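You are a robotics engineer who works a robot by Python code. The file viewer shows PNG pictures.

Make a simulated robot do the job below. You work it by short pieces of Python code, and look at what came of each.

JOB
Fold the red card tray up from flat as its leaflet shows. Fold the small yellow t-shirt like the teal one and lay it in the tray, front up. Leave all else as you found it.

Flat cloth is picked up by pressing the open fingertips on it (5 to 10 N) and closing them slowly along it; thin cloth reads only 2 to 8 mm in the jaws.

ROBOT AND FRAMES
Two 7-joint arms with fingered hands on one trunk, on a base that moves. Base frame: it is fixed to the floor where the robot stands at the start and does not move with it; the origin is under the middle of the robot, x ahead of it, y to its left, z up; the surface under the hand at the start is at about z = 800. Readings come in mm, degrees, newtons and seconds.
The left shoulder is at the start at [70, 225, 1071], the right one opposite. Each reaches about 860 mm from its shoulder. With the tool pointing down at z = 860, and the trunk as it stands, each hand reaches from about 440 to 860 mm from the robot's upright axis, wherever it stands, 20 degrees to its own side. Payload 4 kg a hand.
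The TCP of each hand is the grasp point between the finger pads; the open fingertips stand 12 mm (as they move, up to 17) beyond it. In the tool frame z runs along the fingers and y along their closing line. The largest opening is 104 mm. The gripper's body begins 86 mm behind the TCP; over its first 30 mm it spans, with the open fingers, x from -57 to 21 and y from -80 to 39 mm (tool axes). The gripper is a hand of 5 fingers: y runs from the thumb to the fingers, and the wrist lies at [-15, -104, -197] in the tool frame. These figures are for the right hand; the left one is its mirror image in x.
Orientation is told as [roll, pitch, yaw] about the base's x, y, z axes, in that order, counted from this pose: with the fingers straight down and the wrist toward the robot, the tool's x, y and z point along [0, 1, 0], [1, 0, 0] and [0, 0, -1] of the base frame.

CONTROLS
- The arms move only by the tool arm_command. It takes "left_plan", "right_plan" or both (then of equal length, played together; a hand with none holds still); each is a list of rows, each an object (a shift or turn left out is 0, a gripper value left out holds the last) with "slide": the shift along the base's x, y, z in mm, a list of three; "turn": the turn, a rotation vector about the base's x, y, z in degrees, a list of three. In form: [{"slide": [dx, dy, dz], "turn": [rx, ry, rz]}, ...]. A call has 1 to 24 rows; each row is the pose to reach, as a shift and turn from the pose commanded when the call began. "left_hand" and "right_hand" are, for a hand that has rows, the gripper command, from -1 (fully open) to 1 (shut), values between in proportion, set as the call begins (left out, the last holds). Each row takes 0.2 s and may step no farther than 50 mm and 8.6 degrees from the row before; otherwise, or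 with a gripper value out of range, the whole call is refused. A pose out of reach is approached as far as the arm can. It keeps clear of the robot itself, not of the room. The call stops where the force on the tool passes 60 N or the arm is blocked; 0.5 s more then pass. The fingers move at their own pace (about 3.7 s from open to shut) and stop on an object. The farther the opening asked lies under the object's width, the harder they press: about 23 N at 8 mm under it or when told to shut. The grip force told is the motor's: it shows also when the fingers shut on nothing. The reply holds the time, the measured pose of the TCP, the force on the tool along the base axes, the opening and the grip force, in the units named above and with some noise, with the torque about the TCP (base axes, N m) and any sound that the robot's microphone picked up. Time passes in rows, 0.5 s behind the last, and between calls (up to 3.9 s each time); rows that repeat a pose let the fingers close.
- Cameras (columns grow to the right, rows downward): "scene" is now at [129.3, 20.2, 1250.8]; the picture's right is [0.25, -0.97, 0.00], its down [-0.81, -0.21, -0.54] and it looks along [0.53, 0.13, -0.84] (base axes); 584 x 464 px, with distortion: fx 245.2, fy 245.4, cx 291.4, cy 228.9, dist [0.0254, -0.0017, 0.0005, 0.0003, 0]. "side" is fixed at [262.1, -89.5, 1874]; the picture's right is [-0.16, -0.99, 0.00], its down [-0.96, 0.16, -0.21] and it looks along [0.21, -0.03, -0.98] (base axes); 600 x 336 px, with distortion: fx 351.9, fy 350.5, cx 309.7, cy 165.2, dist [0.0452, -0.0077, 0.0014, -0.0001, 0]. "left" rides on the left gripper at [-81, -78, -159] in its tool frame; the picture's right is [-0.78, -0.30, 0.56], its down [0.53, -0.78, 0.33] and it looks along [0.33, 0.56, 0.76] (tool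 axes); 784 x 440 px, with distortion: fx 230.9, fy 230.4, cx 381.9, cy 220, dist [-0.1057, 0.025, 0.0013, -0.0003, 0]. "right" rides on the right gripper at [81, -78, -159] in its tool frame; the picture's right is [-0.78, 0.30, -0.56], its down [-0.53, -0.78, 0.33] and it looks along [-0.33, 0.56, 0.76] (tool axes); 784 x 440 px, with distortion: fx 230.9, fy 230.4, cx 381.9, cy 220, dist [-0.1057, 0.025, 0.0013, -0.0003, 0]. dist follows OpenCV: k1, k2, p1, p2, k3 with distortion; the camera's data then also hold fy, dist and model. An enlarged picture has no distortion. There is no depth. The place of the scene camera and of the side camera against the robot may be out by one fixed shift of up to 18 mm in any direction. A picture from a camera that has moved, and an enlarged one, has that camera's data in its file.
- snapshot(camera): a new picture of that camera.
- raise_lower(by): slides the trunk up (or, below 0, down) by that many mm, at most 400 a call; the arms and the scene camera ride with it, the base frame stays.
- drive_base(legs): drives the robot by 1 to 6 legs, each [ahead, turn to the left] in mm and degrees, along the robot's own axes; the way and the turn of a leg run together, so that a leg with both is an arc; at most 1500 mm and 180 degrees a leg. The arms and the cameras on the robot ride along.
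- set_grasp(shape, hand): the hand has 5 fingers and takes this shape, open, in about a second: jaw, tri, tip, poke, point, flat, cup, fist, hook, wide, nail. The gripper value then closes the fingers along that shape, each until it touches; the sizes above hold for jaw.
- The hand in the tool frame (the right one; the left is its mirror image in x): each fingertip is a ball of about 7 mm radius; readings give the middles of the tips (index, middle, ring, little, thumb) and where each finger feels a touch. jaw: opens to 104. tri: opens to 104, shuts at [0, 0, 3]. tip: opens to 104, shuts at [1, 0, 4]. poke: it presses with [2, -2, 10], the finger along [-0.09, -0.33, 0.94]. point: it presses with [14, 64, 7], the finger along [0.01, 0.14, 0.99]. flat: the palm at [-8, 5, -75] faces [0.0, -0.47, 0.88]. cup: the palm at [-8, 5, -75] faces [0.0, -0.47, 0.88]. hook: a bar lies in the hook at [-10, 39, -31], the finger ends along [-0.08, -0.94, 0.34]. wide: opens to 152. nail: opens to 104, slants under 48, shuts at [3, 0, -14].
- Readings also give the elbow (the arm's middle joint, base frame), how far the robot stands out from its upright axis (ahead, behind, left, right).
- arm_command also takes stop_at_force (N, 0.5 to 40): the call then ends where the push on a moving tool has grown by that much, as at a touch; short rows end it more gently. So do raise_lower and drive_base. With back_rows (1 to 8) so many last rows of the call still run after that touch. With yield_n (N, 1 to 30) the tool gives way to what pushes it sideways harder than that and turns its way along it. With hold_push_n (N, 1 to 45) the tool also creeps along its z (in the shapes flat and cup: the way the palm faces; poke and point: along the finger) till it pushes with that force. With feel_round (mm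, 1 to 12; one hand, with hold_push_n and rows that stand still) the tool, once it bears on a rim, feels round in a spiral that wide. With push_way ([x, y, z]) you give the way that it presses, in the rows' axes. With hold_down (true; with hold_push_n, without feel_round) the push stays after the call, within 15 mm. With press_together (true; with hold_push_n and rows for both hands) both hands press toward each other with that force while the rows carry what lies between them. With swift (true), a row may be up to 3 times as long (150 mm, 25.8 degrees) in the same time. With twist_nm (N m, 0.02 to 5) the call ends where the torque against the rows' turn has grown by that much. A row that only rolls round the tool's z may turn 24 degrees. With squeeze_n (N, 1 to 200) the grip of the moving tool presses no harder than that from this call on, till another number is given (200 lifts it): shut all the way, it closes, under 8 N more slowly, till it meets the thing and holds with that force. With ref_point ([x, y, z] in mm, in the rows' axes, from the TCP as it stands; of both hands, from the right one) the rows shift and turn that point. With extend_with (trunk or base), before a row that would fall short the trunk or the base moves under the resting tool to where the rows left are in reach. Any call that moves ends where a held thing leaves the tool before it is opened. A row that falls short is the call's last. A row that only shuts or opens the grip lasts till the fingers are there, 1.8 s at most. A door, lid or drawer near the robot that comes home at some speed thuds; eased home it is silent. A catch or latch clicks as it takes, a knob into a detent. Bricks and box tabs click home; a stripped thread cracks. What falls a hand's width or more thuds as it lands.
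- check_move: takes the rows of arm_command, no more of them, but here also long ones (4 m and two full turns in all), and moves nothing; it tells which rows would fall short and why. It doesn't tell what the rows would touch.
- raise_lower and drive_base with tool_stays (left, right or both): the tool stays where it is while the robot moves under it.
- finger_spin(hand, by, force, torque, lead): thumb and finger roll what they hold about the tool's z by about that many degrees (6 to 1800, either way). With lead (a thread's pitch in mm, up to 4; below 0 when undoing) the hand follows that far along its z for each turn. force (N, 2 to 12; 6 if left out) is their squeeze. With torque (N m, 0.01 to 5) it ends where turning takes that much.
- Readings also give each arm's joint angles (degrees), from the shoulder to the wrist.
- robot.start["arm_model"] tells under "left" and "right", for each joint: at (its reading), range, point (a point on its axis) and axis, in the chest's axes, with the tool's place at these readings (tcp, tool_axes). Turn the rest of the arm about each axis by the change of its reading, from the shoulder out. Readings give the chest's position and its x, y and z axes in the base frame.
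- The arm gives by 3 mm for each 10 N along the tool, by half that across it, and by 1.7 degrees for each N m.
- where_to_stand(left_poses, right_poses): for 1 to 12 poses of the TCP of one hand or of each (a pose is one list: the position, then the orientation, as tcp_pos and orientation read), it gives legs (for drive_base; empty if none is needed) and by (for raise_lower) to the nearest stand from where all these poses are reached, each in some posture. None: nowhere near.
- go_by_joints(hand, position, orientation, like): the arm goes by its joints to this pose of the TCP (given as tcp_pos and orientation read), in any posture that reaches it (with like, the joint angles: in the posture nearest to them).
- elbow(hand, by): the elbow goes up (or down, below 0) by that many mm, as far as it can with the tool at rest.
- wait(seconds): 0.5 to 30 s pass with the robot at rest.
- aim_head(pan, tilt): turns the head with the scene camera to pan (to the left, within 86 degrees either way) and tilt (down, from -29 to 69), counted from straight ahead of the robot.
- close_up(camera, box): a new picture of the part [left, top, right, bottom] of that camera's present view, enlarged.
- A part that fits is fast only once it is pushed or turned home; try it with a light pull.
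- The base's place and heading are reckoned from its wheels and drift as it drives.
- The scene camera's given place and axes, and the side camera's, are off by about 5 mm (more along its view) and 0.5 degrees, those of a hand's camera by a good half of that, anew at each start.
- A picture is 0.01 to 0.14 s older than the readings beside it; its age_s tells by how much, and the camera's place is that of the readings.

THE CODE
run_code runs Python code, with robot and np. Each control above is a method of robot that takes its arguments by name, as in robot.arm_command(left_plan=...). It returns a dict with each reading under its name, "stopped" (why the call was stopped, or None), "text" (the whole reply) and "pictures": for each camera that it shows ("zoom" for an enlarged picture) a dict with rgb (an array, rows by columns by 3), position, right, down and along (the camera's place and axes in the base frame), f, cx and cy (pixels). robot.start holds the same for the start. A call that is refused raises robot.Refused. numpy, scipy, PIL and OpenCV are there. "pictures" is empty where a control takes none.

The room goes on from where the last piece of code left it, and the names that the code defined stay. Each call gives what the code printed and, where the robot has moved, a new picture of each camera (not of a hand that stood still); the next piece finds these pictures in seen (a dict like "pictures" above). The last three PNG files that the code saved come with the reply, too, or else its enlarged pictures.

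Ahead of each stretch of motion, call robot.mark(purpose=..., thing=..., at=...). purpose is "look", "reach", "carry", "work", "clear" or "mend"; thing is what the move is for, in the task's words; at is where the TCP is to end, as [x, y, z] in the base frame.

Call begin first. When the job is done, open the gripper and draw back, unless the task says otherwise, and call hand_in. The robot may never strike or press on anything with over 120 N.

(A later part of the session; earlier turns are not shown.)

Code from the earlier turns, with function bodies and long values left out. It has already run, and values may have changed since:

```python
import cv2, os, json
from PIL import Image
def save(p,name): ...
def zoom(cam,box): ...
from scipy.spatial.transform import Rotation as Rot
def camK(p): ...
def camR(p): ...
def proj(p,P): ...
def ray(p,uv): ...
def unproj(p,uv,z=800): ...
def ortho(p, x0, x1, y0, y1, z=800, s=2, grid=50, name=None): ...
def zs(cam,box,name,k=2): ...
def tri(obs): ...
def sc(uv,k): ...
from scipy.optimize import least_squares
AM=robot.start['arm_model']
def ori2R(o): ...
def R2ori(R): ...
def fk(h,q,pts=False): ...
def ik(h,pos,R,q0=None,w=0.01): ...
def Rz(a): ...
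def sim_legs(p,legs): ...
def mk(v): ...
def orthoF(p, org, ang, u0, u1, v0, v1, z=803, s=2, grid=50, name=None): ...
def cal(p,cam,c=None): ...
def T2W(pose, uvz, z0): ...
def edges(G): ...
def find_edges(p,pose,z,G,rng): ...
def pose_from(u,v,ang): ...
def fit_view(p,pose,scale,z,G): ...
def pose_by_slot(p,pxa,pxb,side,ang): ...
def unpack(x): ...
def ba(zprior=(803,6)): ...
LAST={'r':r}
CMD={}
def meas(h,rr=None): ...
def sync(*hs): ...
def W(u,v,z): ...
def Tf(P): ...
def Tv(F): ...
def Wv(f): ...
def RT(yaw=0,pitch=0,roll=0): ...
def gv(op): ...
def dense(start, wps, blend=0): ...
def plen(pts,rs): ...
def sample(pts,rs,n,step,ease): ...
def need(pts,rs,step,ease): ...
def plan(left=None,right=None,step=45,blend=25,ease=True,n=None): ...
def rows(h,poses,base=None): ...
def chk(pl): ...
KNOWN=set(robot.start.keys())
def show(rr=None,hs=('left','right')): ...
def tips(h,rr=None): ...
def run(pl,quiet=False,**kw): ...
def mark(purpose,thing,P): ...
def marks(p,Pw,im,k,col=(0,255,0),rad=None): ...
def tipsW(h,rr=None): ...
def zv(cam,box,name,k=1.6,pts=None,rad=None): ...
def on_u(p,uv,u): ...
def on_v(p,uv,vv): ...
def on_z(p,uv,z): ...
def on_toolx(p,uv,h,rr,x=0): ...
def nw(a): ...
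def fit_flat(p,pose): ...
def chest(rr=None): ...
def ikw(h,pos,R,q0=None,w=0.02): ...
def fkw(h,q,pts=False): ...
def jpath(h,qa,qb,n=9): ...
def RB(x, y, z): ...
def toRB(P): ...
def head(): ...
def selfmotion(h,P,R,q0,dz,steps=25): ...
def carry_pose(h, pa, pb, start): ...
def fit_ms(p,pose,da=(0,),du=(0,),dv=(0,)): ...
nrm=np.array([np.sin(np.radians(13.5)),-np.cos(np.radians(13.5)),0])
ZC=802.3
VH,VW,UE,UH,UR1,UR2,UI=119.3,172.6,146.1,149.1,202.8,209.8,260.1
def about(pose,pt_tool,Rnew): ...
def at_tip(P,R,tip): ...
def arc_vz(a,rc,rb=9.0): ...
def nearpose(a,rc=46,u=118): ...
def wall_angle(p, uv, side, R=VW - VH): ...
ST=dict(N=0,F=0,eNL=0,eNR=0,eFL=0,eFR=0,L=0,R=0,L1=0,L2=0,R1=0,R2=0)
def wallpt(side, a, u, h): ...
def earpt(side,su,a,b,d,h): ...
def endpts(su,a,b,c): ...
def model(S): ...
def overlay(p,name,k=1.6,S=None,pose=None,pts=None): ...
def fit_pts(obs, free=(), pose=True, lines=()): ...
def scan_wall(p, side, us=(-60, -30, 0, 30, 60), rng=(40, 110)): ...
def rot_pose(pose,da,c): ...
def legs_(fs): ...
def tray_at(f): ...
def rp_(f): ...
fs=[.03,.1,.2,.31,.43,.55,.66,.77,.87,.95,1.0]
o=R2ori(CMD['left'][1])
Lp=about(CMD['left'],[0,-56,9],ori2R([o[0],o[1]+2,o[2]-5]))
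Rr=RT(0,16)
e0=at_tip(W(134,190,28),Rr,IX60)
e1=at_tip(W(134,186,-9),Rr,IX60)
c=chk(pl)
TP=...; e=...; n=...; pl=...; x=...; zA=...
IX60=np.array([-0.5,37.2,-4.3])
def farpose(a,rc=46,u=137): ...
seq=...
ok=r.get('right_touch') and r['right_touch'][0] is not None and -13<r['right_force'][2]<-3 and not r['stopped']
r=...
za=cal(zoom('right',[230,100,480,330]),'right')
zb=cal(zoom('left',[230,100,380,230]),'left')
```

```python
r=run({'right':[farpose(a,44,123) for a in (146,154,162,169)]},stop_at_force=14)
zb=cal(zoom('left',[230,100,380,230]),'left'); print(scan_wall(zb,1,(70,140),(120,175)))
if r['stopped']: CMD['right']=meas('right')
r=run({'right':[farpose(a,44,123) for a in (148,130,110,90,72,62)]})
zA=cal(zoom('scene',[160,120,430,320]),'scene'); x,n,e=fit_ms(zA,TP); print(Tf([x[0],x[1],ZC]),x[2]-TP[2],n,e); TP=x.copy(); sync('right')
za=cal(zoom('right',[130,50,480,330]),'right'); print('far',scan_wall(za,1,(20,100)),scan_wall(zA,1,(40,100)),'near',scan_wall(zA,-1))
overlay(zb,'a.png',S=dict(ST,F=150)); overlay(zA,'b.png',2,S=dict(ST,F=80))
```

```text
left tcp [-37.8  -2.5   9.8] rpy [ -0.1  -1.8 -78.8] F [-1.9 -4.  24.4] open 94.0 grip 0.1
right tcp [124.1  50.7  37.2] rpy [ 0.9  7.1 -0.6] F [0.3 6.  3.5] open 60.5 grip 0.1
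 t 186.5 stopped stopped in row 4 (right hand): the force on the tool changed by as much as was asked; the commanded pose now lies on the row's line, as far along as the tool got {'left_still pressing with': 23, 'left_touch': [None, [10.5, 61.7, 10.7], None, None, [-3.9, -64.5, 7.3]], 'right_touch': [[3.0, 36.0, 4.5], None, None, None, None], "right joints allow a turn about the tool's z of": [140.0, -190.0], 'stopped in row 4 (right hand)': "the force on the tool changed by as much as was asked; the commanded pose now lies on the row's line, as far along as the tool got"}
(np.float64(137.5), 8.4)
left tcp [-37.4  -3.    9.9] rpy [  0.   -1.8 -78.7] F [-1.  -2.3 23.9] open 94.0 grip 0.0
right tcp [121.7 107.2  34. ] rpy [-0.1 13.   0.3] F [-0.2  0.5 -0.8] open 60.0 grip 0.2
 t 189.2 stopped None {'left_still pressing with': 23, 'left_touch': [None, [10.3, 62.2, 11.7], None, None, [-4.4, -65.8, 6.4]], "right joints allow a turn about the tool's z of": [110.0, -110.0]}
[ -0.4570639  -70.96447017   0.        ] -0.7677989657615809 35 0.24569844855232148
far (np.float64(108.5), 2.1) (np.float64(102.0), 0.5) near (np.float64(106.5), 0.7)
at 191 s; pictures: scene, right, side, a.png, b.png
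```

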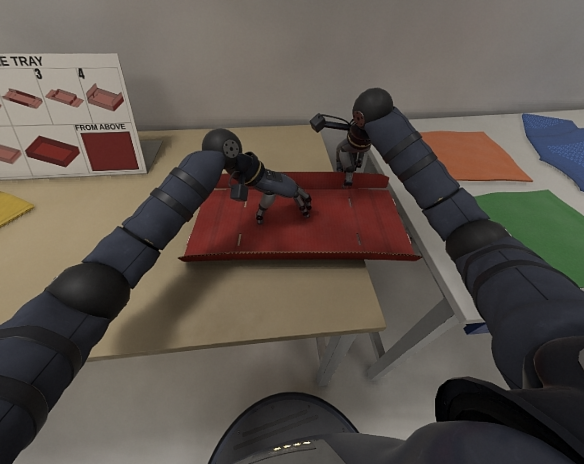

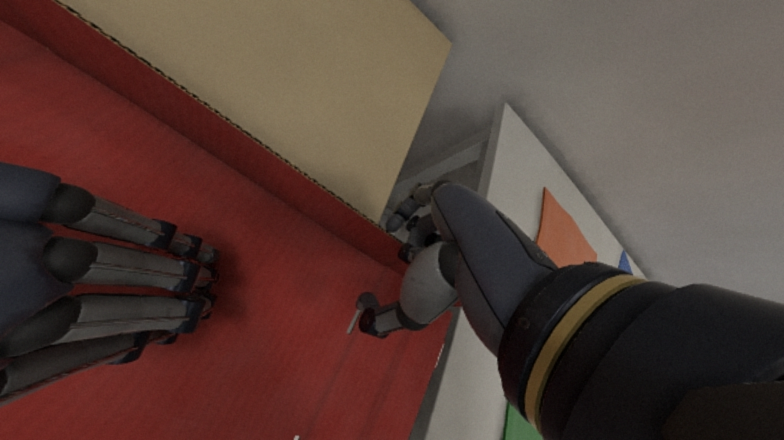

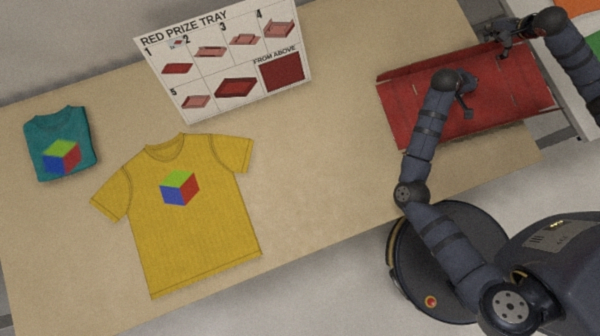

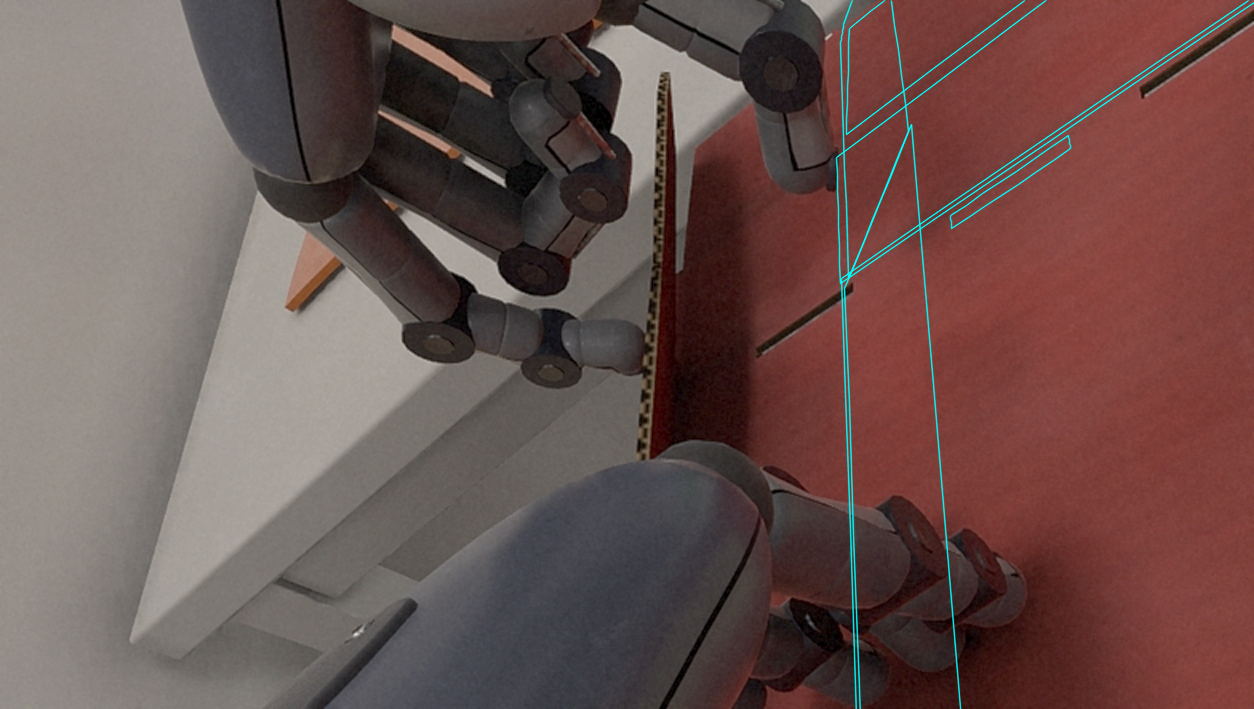

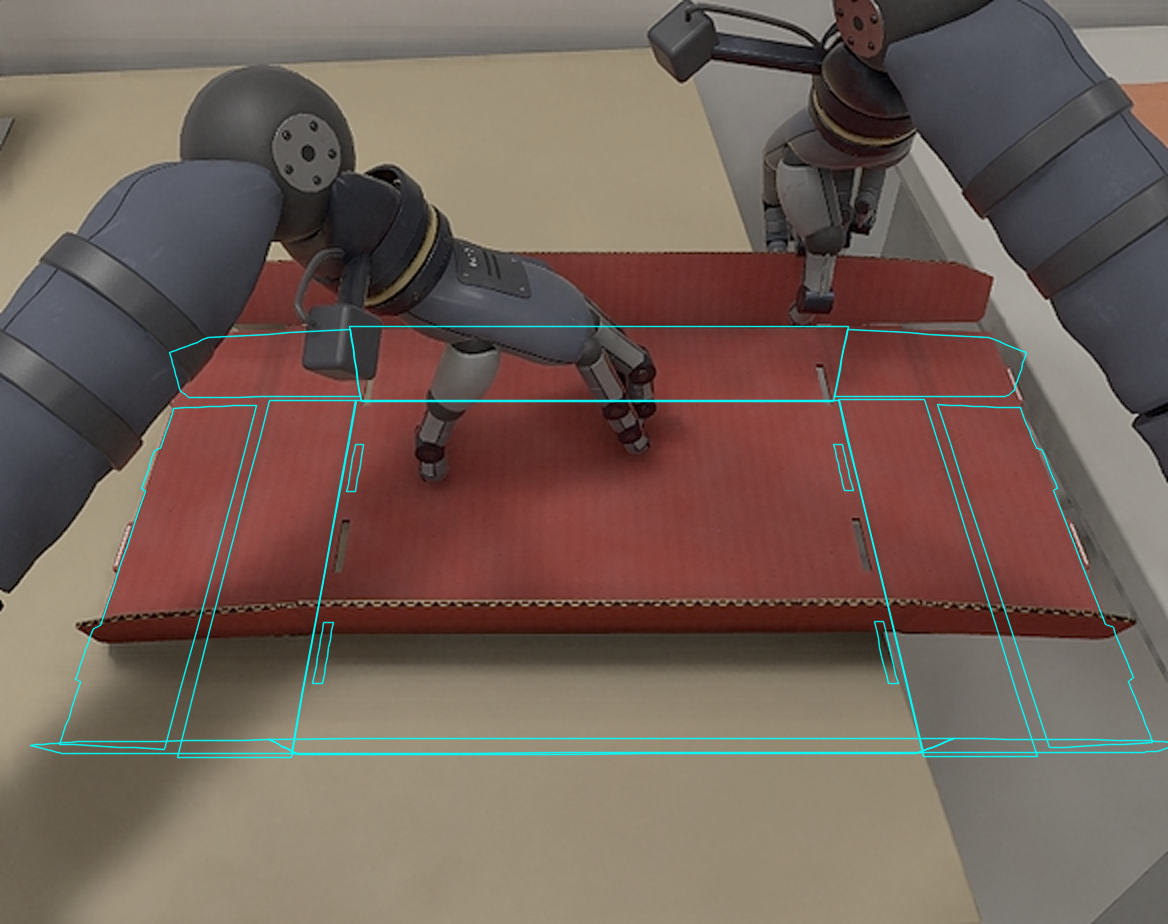

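```python
TP=np.array([*W(0.457,70.0,0)[:2],TP[2]+0.3])
def fit_slots(p,pose=None,win=16,verbose=True):
    pose=np.array(TP if pose is None else pose); A=[];B=[]
    for su in (-1,1):
        for sv in (-1,1):
            c=np.array([su*142.25,sv*63.35]); s_=4
            im=orthoF(p,pose[:2],pose[2],c[0]-win,c[0]+win,c[1]-win-20,c[1]+win+20,z=ZC,s=s_,grid=0).astype(float)
            rat=(im[...,0]-im[...,1])/(im[...,0]+im[...,1]+8); bg=np.median(rat)
            if bg<0.2: continue
            n,lab,st,cen=cv2.connectedComponentsWithStats((rat<bg*0.62).astype(np.uint8))
            for i in range(1,n):
                w,h=st[i,2]/s_,st[i,3]/s_
                if 32<h<41 and 2.5<w<10:
                    q=np.array([c[0]-win+cen[i,0]/s_,c[1]+win+20-(st[i,1]+(st[i,3]-1)/2)/s_]); A.append(c); B.append(T2W(pose,[q],0)[0,:2]); break
    if len(A)==0: print('no slots'); return pose
    A=np.array(A);B=np.array(B)
    s=least_squares(lambda y:np.r_[(T2W(y,A,0)[:,:2]-B).ravel(),0.3*(y[2]-pose[2])],pose)
    if verbose: print('slots',len(A),'shift',Tv(np.r_[s.x[:2]-TP[:2],0])[:2].round(1),round(s.x[2]-TP[2],2),'res',abs(s.fun[:-1]).max().round(1))
    return s.x
TP=fit_slots(zA); fit_slots(za); sync('right')
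print('far',scan_wall(za,1,(20,100)),'near',scan_wall(zA,-1))
zl=cal(zoom('left',[420,0,784,440]),'left'); print(scan_wall(zl,-1))
ST['F']=float(scan_wall(za,1,(20,100))[0]); ST['N']=float(scan_wall(zA,-1)[0]); overlay(zA,'a.png',2); overlay(za,'b.png')
```

```text
slots 3 shift [-0.6 -1.7] -0.12 res 0.2
no slots
far (np.float64(75.5), 12.9) near (np.float64(70.5), 20.2)
(np.float64(72.0), 21.2)
at 193 s; pictures: a.png, b.png
```

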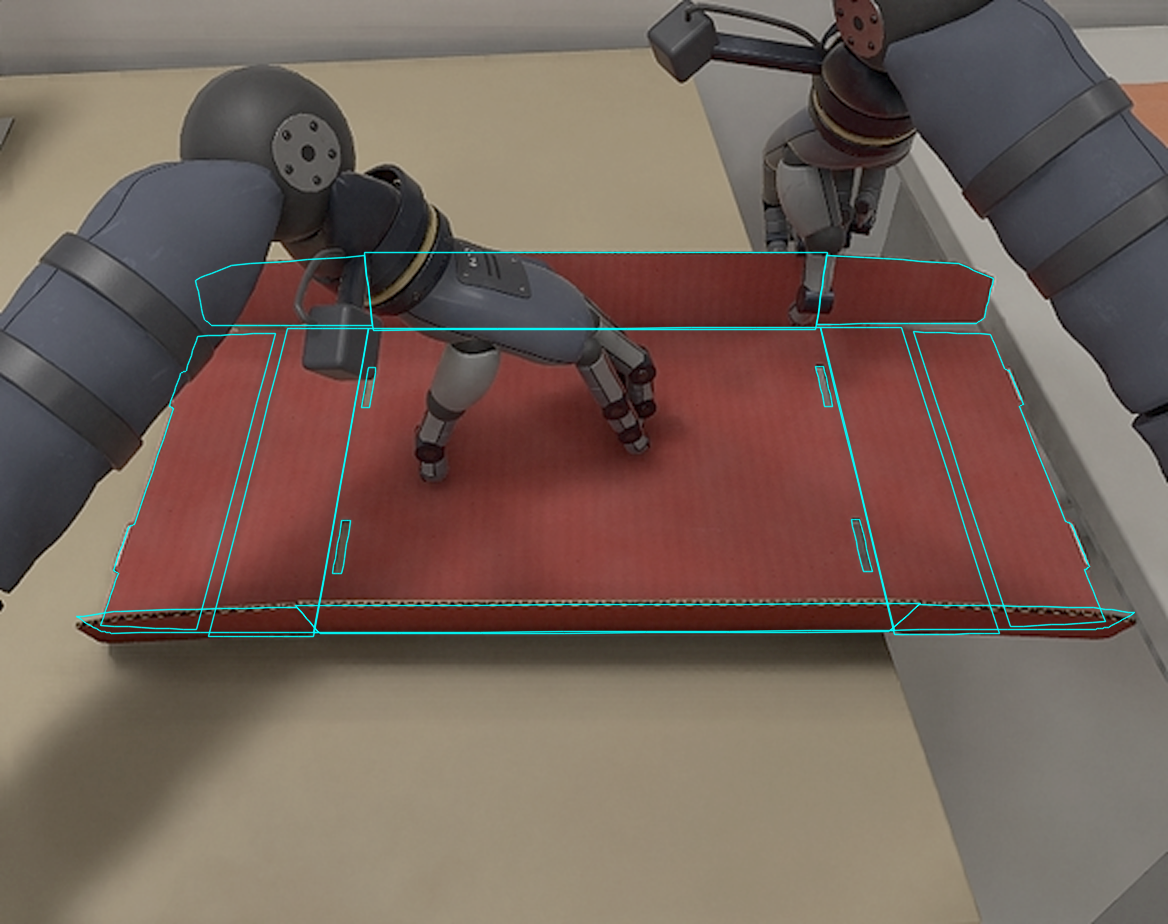

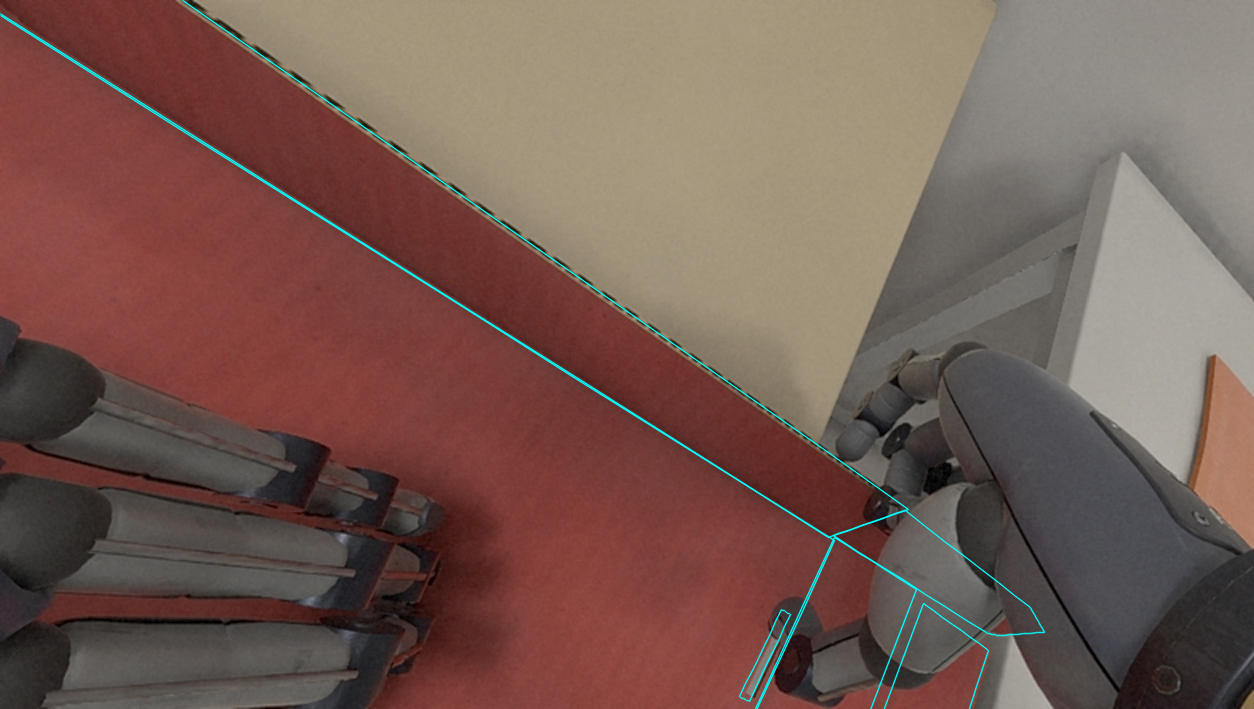

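```python
ST['N']=71
TH104=np.array([0,-58.8,2.5])
def ear_tip(side,su,b,d=72,h=22,off=9.5):
    a=ST['N' if side<0 else 'F']; ar,br=np.radians(a),np.radians(b); nin=np.array([0,-side*np.sin(ar),np.cos(ar)])
    nout=np.sin(br)*np.array([su,0,0])-np.cos(br)*nin
    return earpt(side,su,a,b,d,h)+off*nout
def thumb_at(P,yaw,pitch=-22): return at_tip(W(*P),RT(yaw,pitch),TH104)
for b in (-12,0,45,90,135): print(b,ear_tip(1,1,b).round(0),ear_tip(-1,1,b).round(0))
sync('right')
yF=lambda b: float(np.interp(b,[0,135],[10,5]))
s0=ear_tip(1,1,-14)
wp=[(CMD['right'][0]+Wv([5,3,48]),RT(0,8)),thumb_at(s0+[-15,-5,62],10,-18),thumb_at(s0+[0,0,35],10),thumb_at(s0,10)]
plA=plan(right=wp,step=40,blend=12)
plB={'right':[thumb_at(ear_tip(1,1,b),yF(b)) for b in (-6,8,26,46,66,86,104,120,131,137)]}
c=chk({'right':plA['right']+plB['right']})
if 'every row is in reach' in c['text']:
    mark('reach','red card tray: far right ear',wp[-1][0]); r=run(plA,right_hand=-1); print(tips('right')[[0,4]].round(0))
    mark('work','red card tray: far right ear',plB['right'][-1][0]); r=run(plB); print(tips('right')[[0,4]].round(0),r['right_elbow'])
    zb=cal(zoom('left',[230,60,460,230]),'left'); overlay(zb,'a.png',S=dict(ST,eFR=135),pts=[tipsW('right')[4]])
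    zA=cal(zoom('scene',[280,130,430,270]),'scene'); overlay(zA,'b.png',2,S=dict(ST,eFR=135))
```

```text
-12 [215. 148.  14.] [ 215. -149.   12.]
0 [218. 134.  18.] [ 218. -135.   17.]
45 [204.  82.  31.] [204. -85.  34.]
90 [156.  55.  38.] [156. -58.  43.]
135 [102.  69.  35.] [102. -72.  38.]
check: every row is in reach
right fingertips at the last pose, as now bent (base frame): [[773.0, -724.0, 878.0], [723.0, -745.0, 902.0], [721.0, -762.0, 908.0], [720.0, -774.0, 915.0], [705.0, -740.0, 851.0]]
left tcp [-37.7  -0.4  10. ] rpy [  0.   -1.8 -78.1] F [-1.4 -2.2 23.3] open 94.6 grip 0.1
right tcp [205.  203.5  37.2] rpy [ -0.3 -21.9  10.2] F [-0.2  0.2  1. ] open 98.4 grip 0.1
 t 196.9 stopped None {'left_still pressing with': 23, 'left_touch': [None, [9.4, 61.7, 12.7], None, None, [-3.8, -65.1, 6.6]], "right joints allow a turn about the tool's z of": [160.0, -110.0]}
[[196. 257.  56.]
 [214. 150.  14.]]
left tcp [-37.2   0.8   9.5] rpy [  0.   -1.6 -78. ] F [ 0.2 -0.8 24.5] open 93.1 grip 0.1
right tcp [107.5 123.5  57.4] rpy [ -0.9 -21.8   5.2] F [ 1.6 -0.3  0.4] open 90.2 grip 0.1
 t 200.4 stopped stopped in row 10 (right hand): the arm was blocked (hand on something outside); the commanded pose is now the measured one {'left_still pressing with': 23, 'left_touch': [None, [10.4, 60.1, 11.2], None, None, [-4.2, -66.2, 7.6]], 'right_touch': [None, None, None, None, [6.0, -52.7, 5.1]], "right joints allow a turn about the tool's z of": [130.0, -210.0], 'the right forearm leant on something, up to 59 N': '', 'hardest press of base, trunk or arm so far': '59 N', 'stops so far': 1, 'stopped in row 10 (right hand)': 'the arm was blocked (hand on something outside); the commanded pose is now the measured one'}
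[[103. 178.  76.]
 [112.  72.  34.]] [427.0, -1025.0, 867.0]
at 202 s; hardest press of base, trunk or arm so far: 59 N; pictures: scene, right, side, a.png, b.png
```

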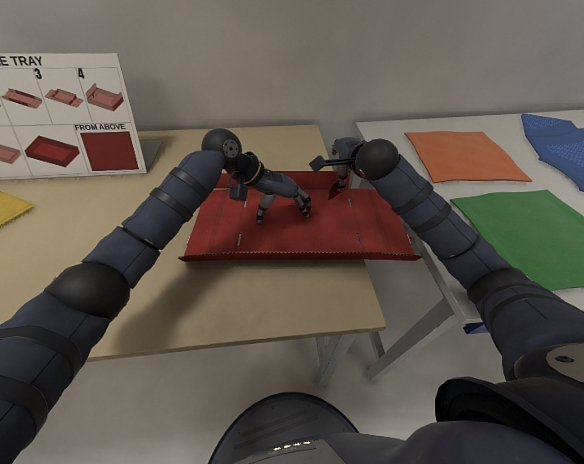

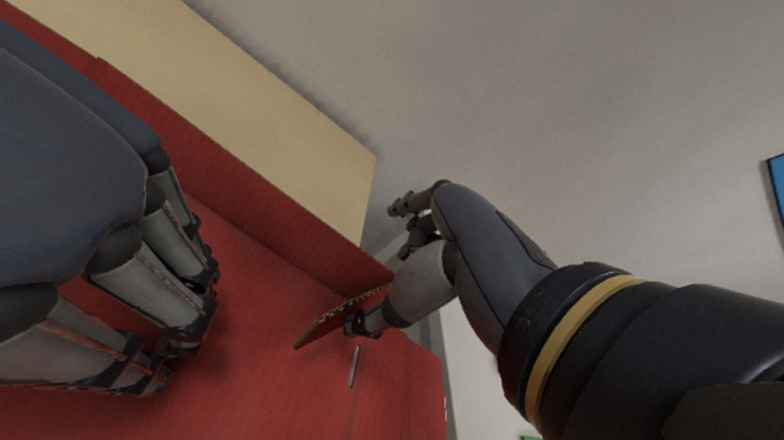

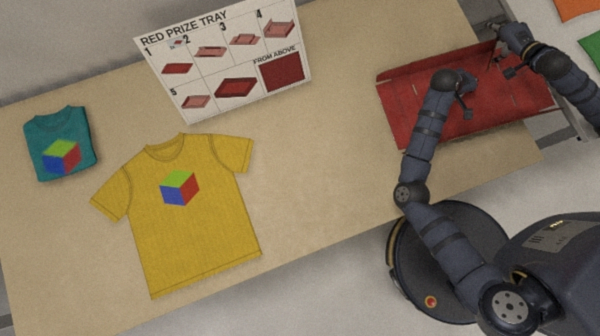

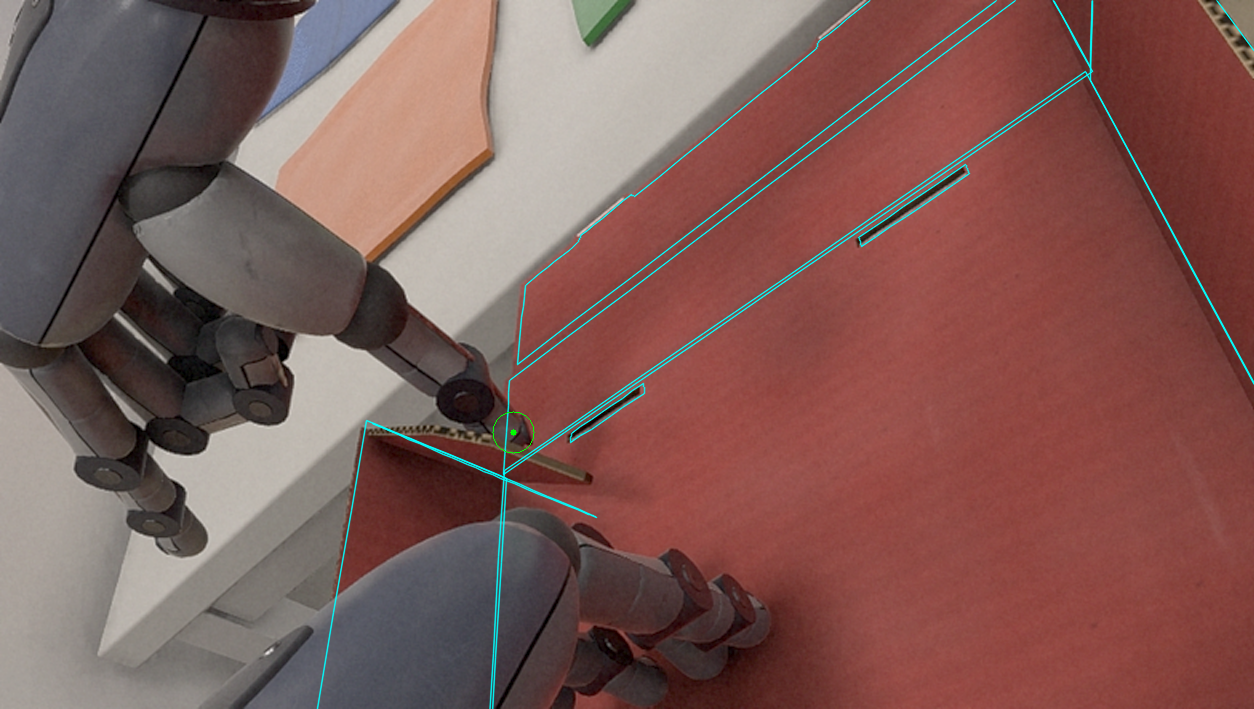

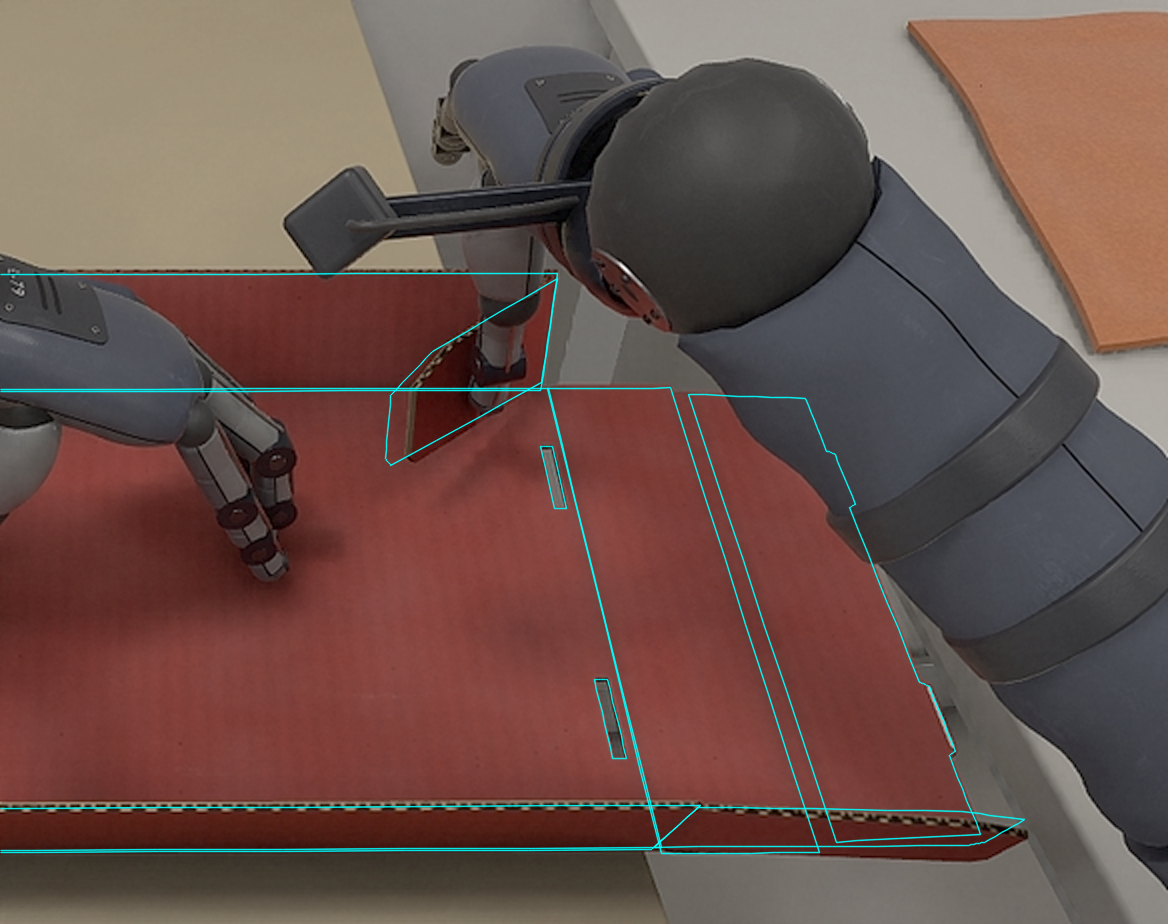

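```python
mark('mend','right arm: clear of the next table',meas('right')[0])
print(LAST['r']['right_joint angles'])
r=robot.elbow(hand='right',by=60); LAST['r']=r; print(r['stopped'],r['right_joint angles'],r['right_elbow'])
r=robot.raise_lower(by=90,tool_stays='both'); LAST['r']=r; show(r); print(r['right_joint angles'],r['right_elbow'],r['left_joint angles'],r['left_elbow'],r['chest position']); sync()
zA=cal(zoom('scene',[170,130,584,400]),'scene'); save(zA,'a.png'); TP=fit_slots(cal(zoom('scene',[180,160,420,330]),'scene'))
```

```text
[32.4, 41.3, -24.1, 111.1, 14.8, -74.8, 41.3]
None [42.9, 52.5, -42.0, 111.1, 19.4, -70.6, 55.6] [447.0, -1063.0, 927.0]
left tcp [-37.4  -1.    9.9] rpy [ -0.1  -2.  -78.6] F [-2.2 -6.5 25.3] open 93.8 grip 0.1
right tcp [105.7 121.1  57.5] rpy [ -0.9 -21.8   5.3] F [ 0.6  0.  -0.6] open 91.7 grip 0.1
 t 206.7 stopped None {'left_still pressing with': 23, 'left_touch': [None, [10.6, 60.5, 12.2], None, None, [-4.2, -66.3, 6.7]], 'hardest press of base, trunk or arm so far': '59 N', 'stops so far': 1}
[34.5, 50.5, -45.3, 105.5, 8.9, -60.8, 61.7] [427.0, -1062.0, 986.0] [55.3, -2.5, -55.5, 58.6, 71.3, -70.8, -50.4] [291.0, -397.0, 982.0] [46.2, -713.4, 1159.8]
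slots 3 shift [0.  0.1] -0.02 res 0.4
at 208 s; hardest press of base, trunk or arm so far: 59 N; pictures: scene, side, a.png
```

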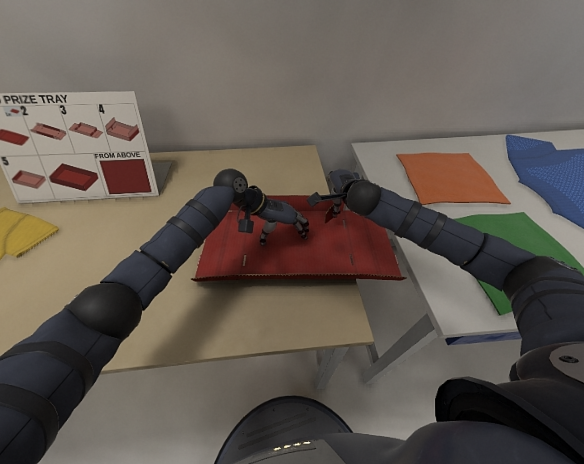

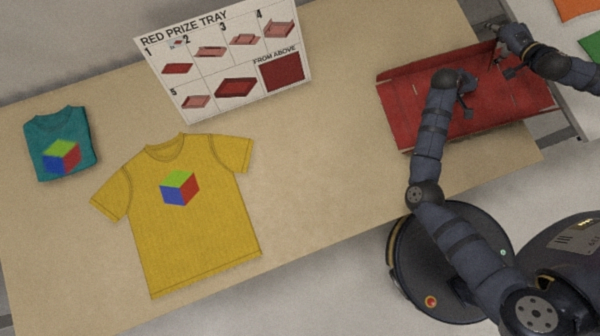

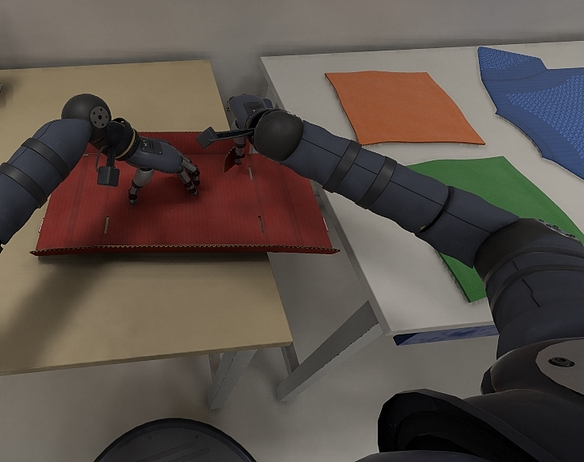

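```python
def jac(h,q):
    m=AM[h]; R=np.eye(3); t=np.zeros(3); P=[];A=[]
    for i in range(7):
        p=np.array(m['point'][i]); a=np.array(m['axis'][i]); a=a/np.linalg.norm(a); P.append(R@p+t); A.append(R@a)
        Ri=Rot.from_rotvec(a*np.radians(q[i]-m['at'][i])).as_matrix(); t=t+R@(p-Ri@p); R=R@Ri
    T=R@np.array(m['tcp'])+t; RT_=R@np.array(m['tool_axes']).T
    return T,RT_,np.array([np.r_[np.cross(a,T-p),a*200] for p,a in zip(P,A)]).T,np.array(P)
def pred(pl,verbose=True):
    c,A=chest(); out={}
    for h,ps in pl.items():
        q=np.array(LAST['r'][h+'_joint angles'],float); rg=np.array(AM[h]['range'],float); el=[];Q=[]
        for P,R in ps:
            for it in range(8):
                T,RT_,J,Pp=jac(h,q); e=np.r_[A.T@(P-c)-T,Rot.from_matrix(A.T@R@RT_.T).as_rotvec()*200]
                e*=min(1,20/max(np.linalg.norm(e),1e-6)); q=np.clip(q+np.degrees(J.T@np.linalg.solve(J@J.T+25*np.eye(6),e)),rg[:,0],rg[:,1])
            el.append(c+A@jac(h,q)[3][3]); Q.append(q.copy())
        el=np.array(el); Q=np.array(Q); out[h]=el[:,2].min()
        if verbose: print(' forecast',h,'elbow z min/max',el[:,2].min().round(),el[:,2].max().round(),'end',el[-1].round(),'q2 max',Q[:,1].max().round(),'q end',q.round())
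    return min(out.values())
def okplan(pl,zmin=925):
    N=len(next(iter(pl.values()))); idx=np.unique(np.linspace(0,N-1,min(N,24)).round().astype(int))
    rr=robot.check_move(**{h+'_plan':rows(h,[ps[i] for i in idx]) for h,ps in pl.items()}); ok='every row is in reach' in rr['text']
    if not ok: print('check:',rr['text'][:400])
    return (pred(pl)>zmin) and ok
_show=show
def show(rr=None,hs=('left','right')):
    rr=LAST['r'] if rr is None else rr
    for h in hs:
        p,R=meas(h,rr); o=R2ori(Rz(-TP[2])@R)
        print(h[0].upper(),'tcp',Tf(p).round(1),'rpy',o.round(1),'F',Tv(rr[h+'_force']).round(1),'open',rr[h+'_opening'],'grip',rr[h+'_gripper_force'],'elbow',rr[h+'_elbow'],'q2',rr[h+'_joint angles'][1])
    ex={k:v for k,v in rr.items() if k not in KNOWN and 'joints allow' not in k and 'so far' not in k and 'mean force' not in k and not k.startswith('stopped in')}
    print(' t',rr.get('time_s'),'stopped',rr['stopped'],ex)
sync('right')
yN=lambda b: float(np.interp(b,[0,60,135],[50,40,15]))
s0=ear_tip(-1,1,-16)
wp=[thumb_at(ear_tip(1,1,134),5)]
plA=plan(right=wp,n=1,ease=False)
keep=CMD['right']; CMD['right']=wp[0]
plA2=plan(right=[thumb_at(ear_tip(1,1,100),8),thumb_at(ear_tip(1,1,62)+[0,0,8],14),thumb_at([228,40,62],22),thumb_at([222,-110,78],44),thumb_at(s0+[0,-6,58],50),thumb_at(s0,50)],step=42,blend=12); CMD['right']=keep
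plA={'right':plA['right']+plA2['right']}
plB={'right':[thumb_at(ear_tip(-1,1,b),yN(b)) for b in (-6,8,26,46,66,86,104,120,130,136)]}
if okplan({'right':plA['right']+plB['right']}):
    mark('reach','red card tray: near right ear',plA['right'][-1][0]); r=run(plA,right_hand=-1); print(tips('right')[[0,4]].round(0))
    zb=cal(zoom('left',[260,0,520,230]),'left'); overlay(zb,'a.png',S=dict(ST,eFR=70),pts=[tipsW('right')[4]])
    zA=cal(zoom('scene',[280,170,430,300]),'scene'); overlay(zA,'b.png',2,S=dict(ST,eFR=70))
```

```text
forecast right elbow z min/max 985.0 1206.0 end [  429. -1122.  1097.] q2 max 105.0 q end [ 62.  69. -94. 132.  -0. -63.  92.]
L tcp [-38.2  -0.5  10. ] rpy [ -0.1  -1.8 -78.3] F [-2.1 -4.1 23.3] open 94.6 grip 0.0 elbow [290.0, -396.0, 982.0] q2 -2.4
R tcp [ 170.6 -118.9   34.2] rpy [  0.2 -22.   50. ] F [1.2 0.9 0.9] open 93.6 grip 0.1 elbow [291.0, -1210.0, 1146.0] q2 100.8
 t 213.3 stopped None {'left_still pressing with': 23, 'left_touch': [None, [10.2, 62.2, 11.6], None, None, [-3.7, -65.3, 7.2]]}
[[ 129.  -83.   53.]
 [ 213. -154.   11.]]
at 215 s; hardest press of base, trunk or arm so far: 59 N; pictures: scene, right, side, a.png, b.png
```

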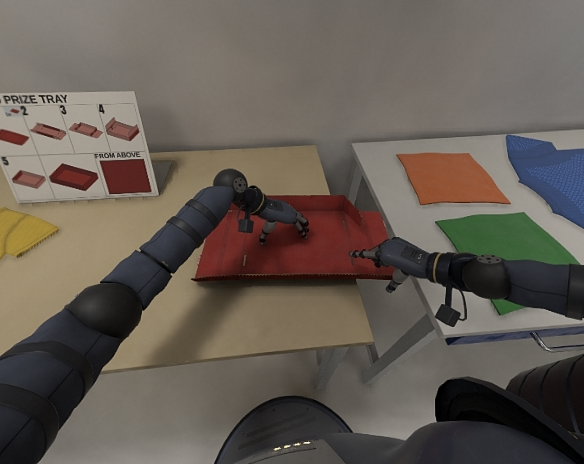

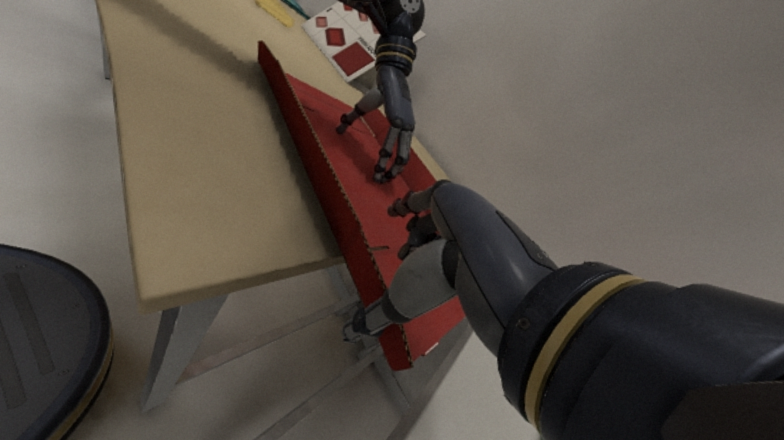

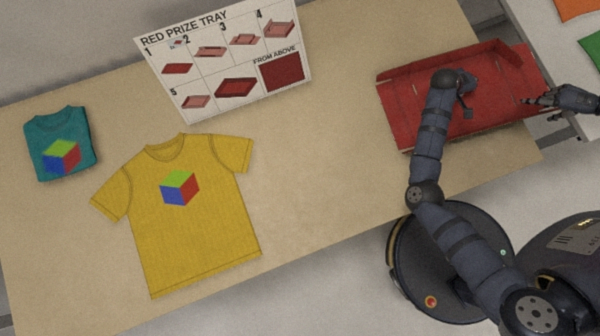

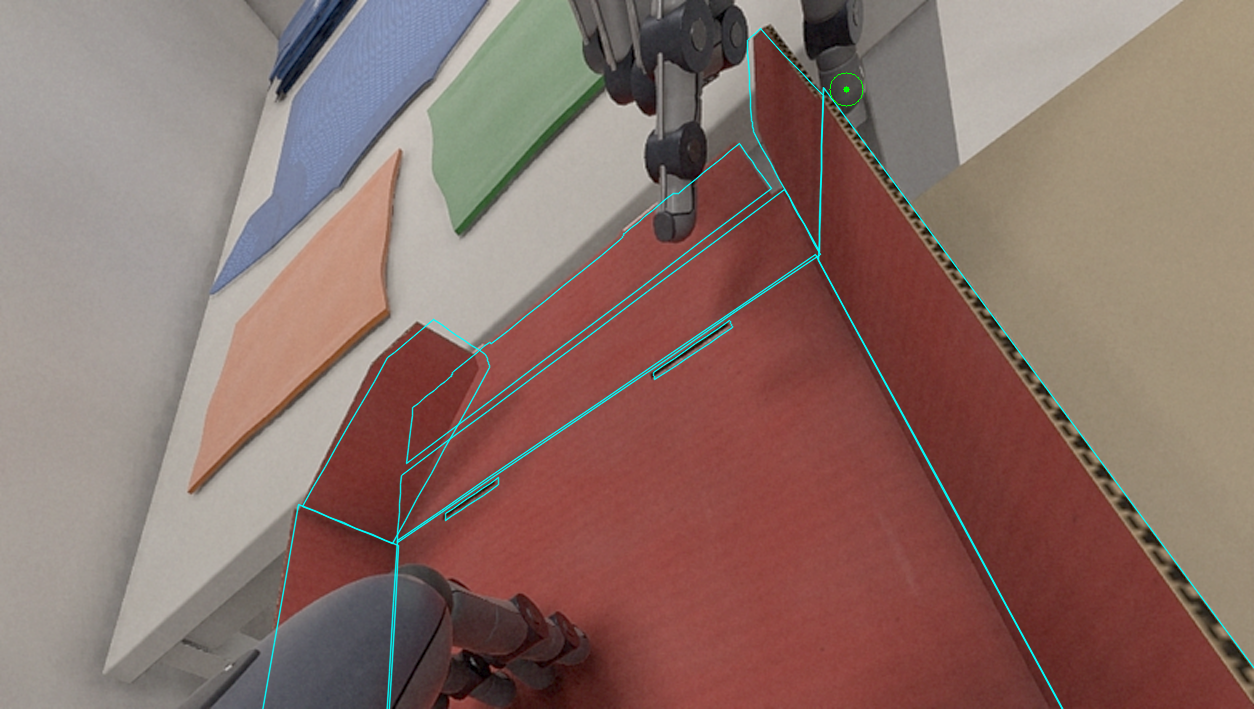

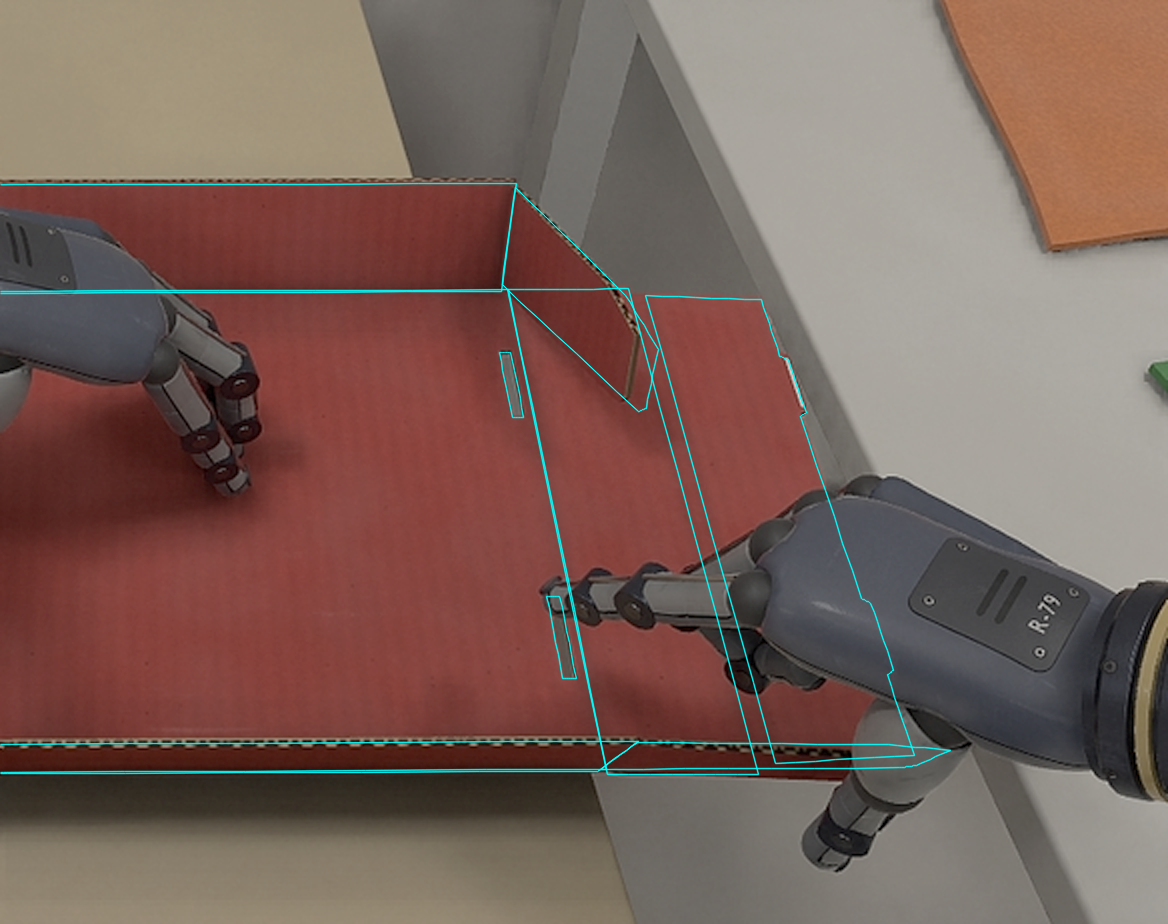

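```python
import inspect
ST['eFR']=67
p=cal(zoom('scene',[150,130,450,360]),'scene'); overlay(p,'a.png',k=1.6)
print(okplan(plB)); print([ (Tf(P).round(), R2ori(R).round()) for P,R in plB['right']][::3])
pr=robot.snapshot(camera='right')['pictures']['right']; Image.fromarray(pr['rgb']).save('b.png')
```

```text
 forecast right elbow z min/max 1096.0 1159.0 end [  429. -1122.  1096.] q2 max 100.0 q end [ 62.  69. -94. 132.  -0. -63.  92.]
True
[(array([ 176., -108.,   38.]), array([  0., -22.,  58.])), (array([167., -44.,  59.]), array([  0., -22.,  50.])), (array([115., -10.,  67.]), array([  0., -22.,  33.])), (array([ 87., -21.,  62.]), array([  0., -22.,  23.]))]
at 219 s; hardest press of base, trunk or arm so far: 59 N; pictures: scene, side, a.png, b.png
```

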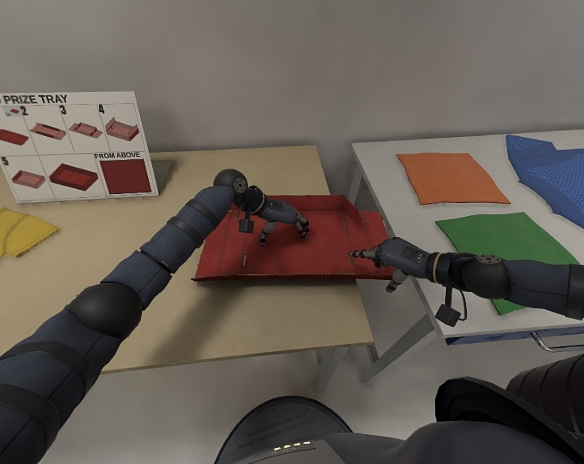

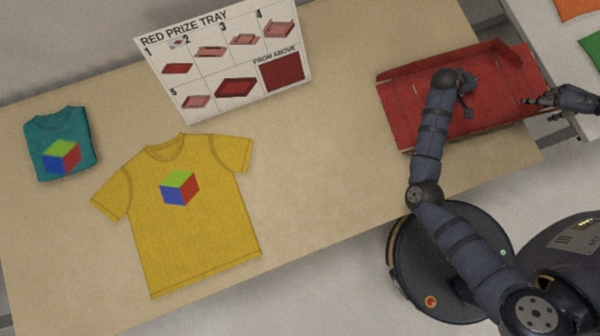

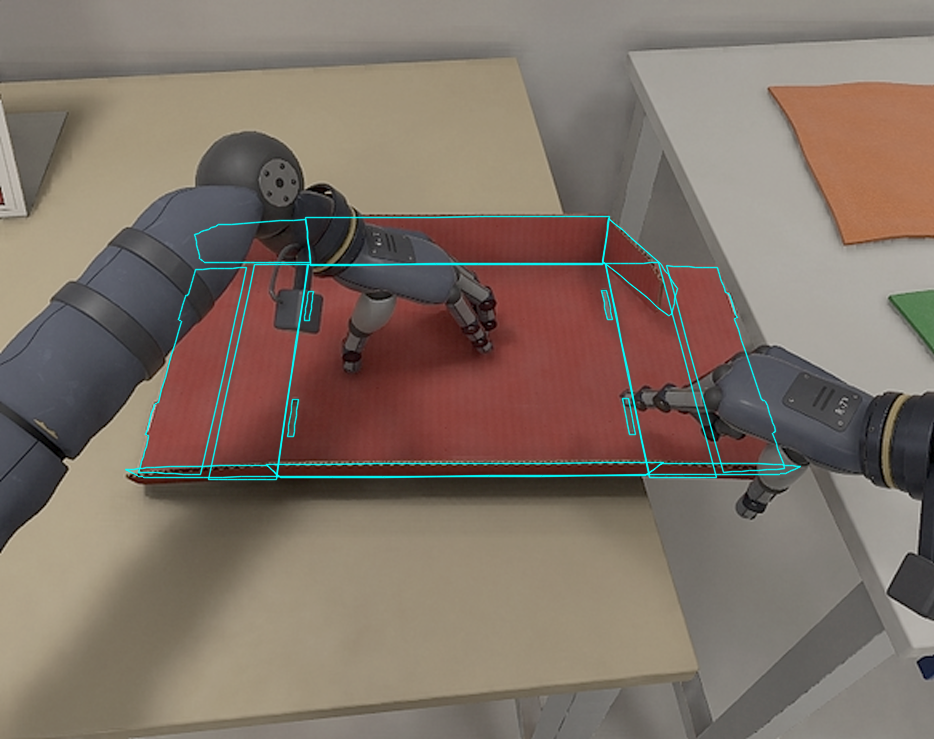

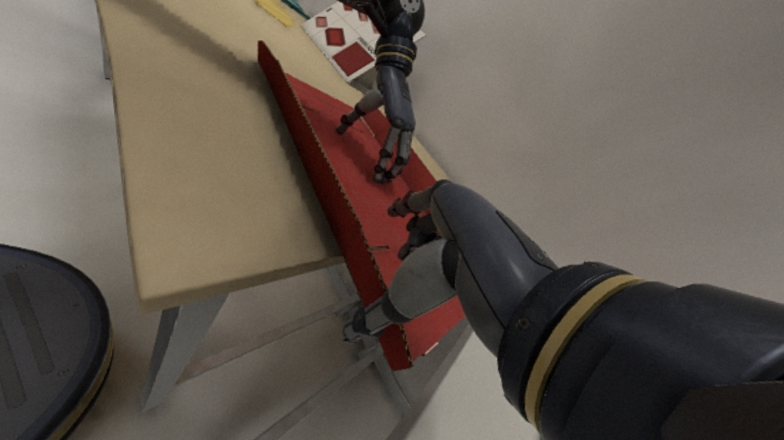

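```python
mark('work','near right ear of the tray',plB['right'][-1][0])
r=run(plB)
p=cal(zoom('scene',[150,130,450,360]),'scene'); ST['eNR']=134; overlay(p,'a.png',k=1.6)
```

```text
L tcp [-38.   -0.3   9.7] rpy [ -0.2  -1.7 -78.2] F [-2.9 -5.4 22.9] open 93.7 grip 0.1 elbow [291.0, -397.0, 984.0] q2 -2.6
R tcp [ 87.2 -20.3  62.3] rpy [  0.2 -22.2  15. ] F [1.  0.3 0.4] open 90.5 grip 0.1 elbow [429.0, -1123.0, 1093.0] q2 69.5
 t 222.2 stopped None {'left_still pressing with': 23, 'left_touch': [None, [9.7, 62.2, 11.8], None, None, [-4.1, -65.2, 7.4]], 'right_touch': [None, None, None, None, [9.5, -59.5, -19.3]]}
at 223 s; hardest press of base, trunk or arm so far: 59 N; pictures: scene, right, side, a.png
```

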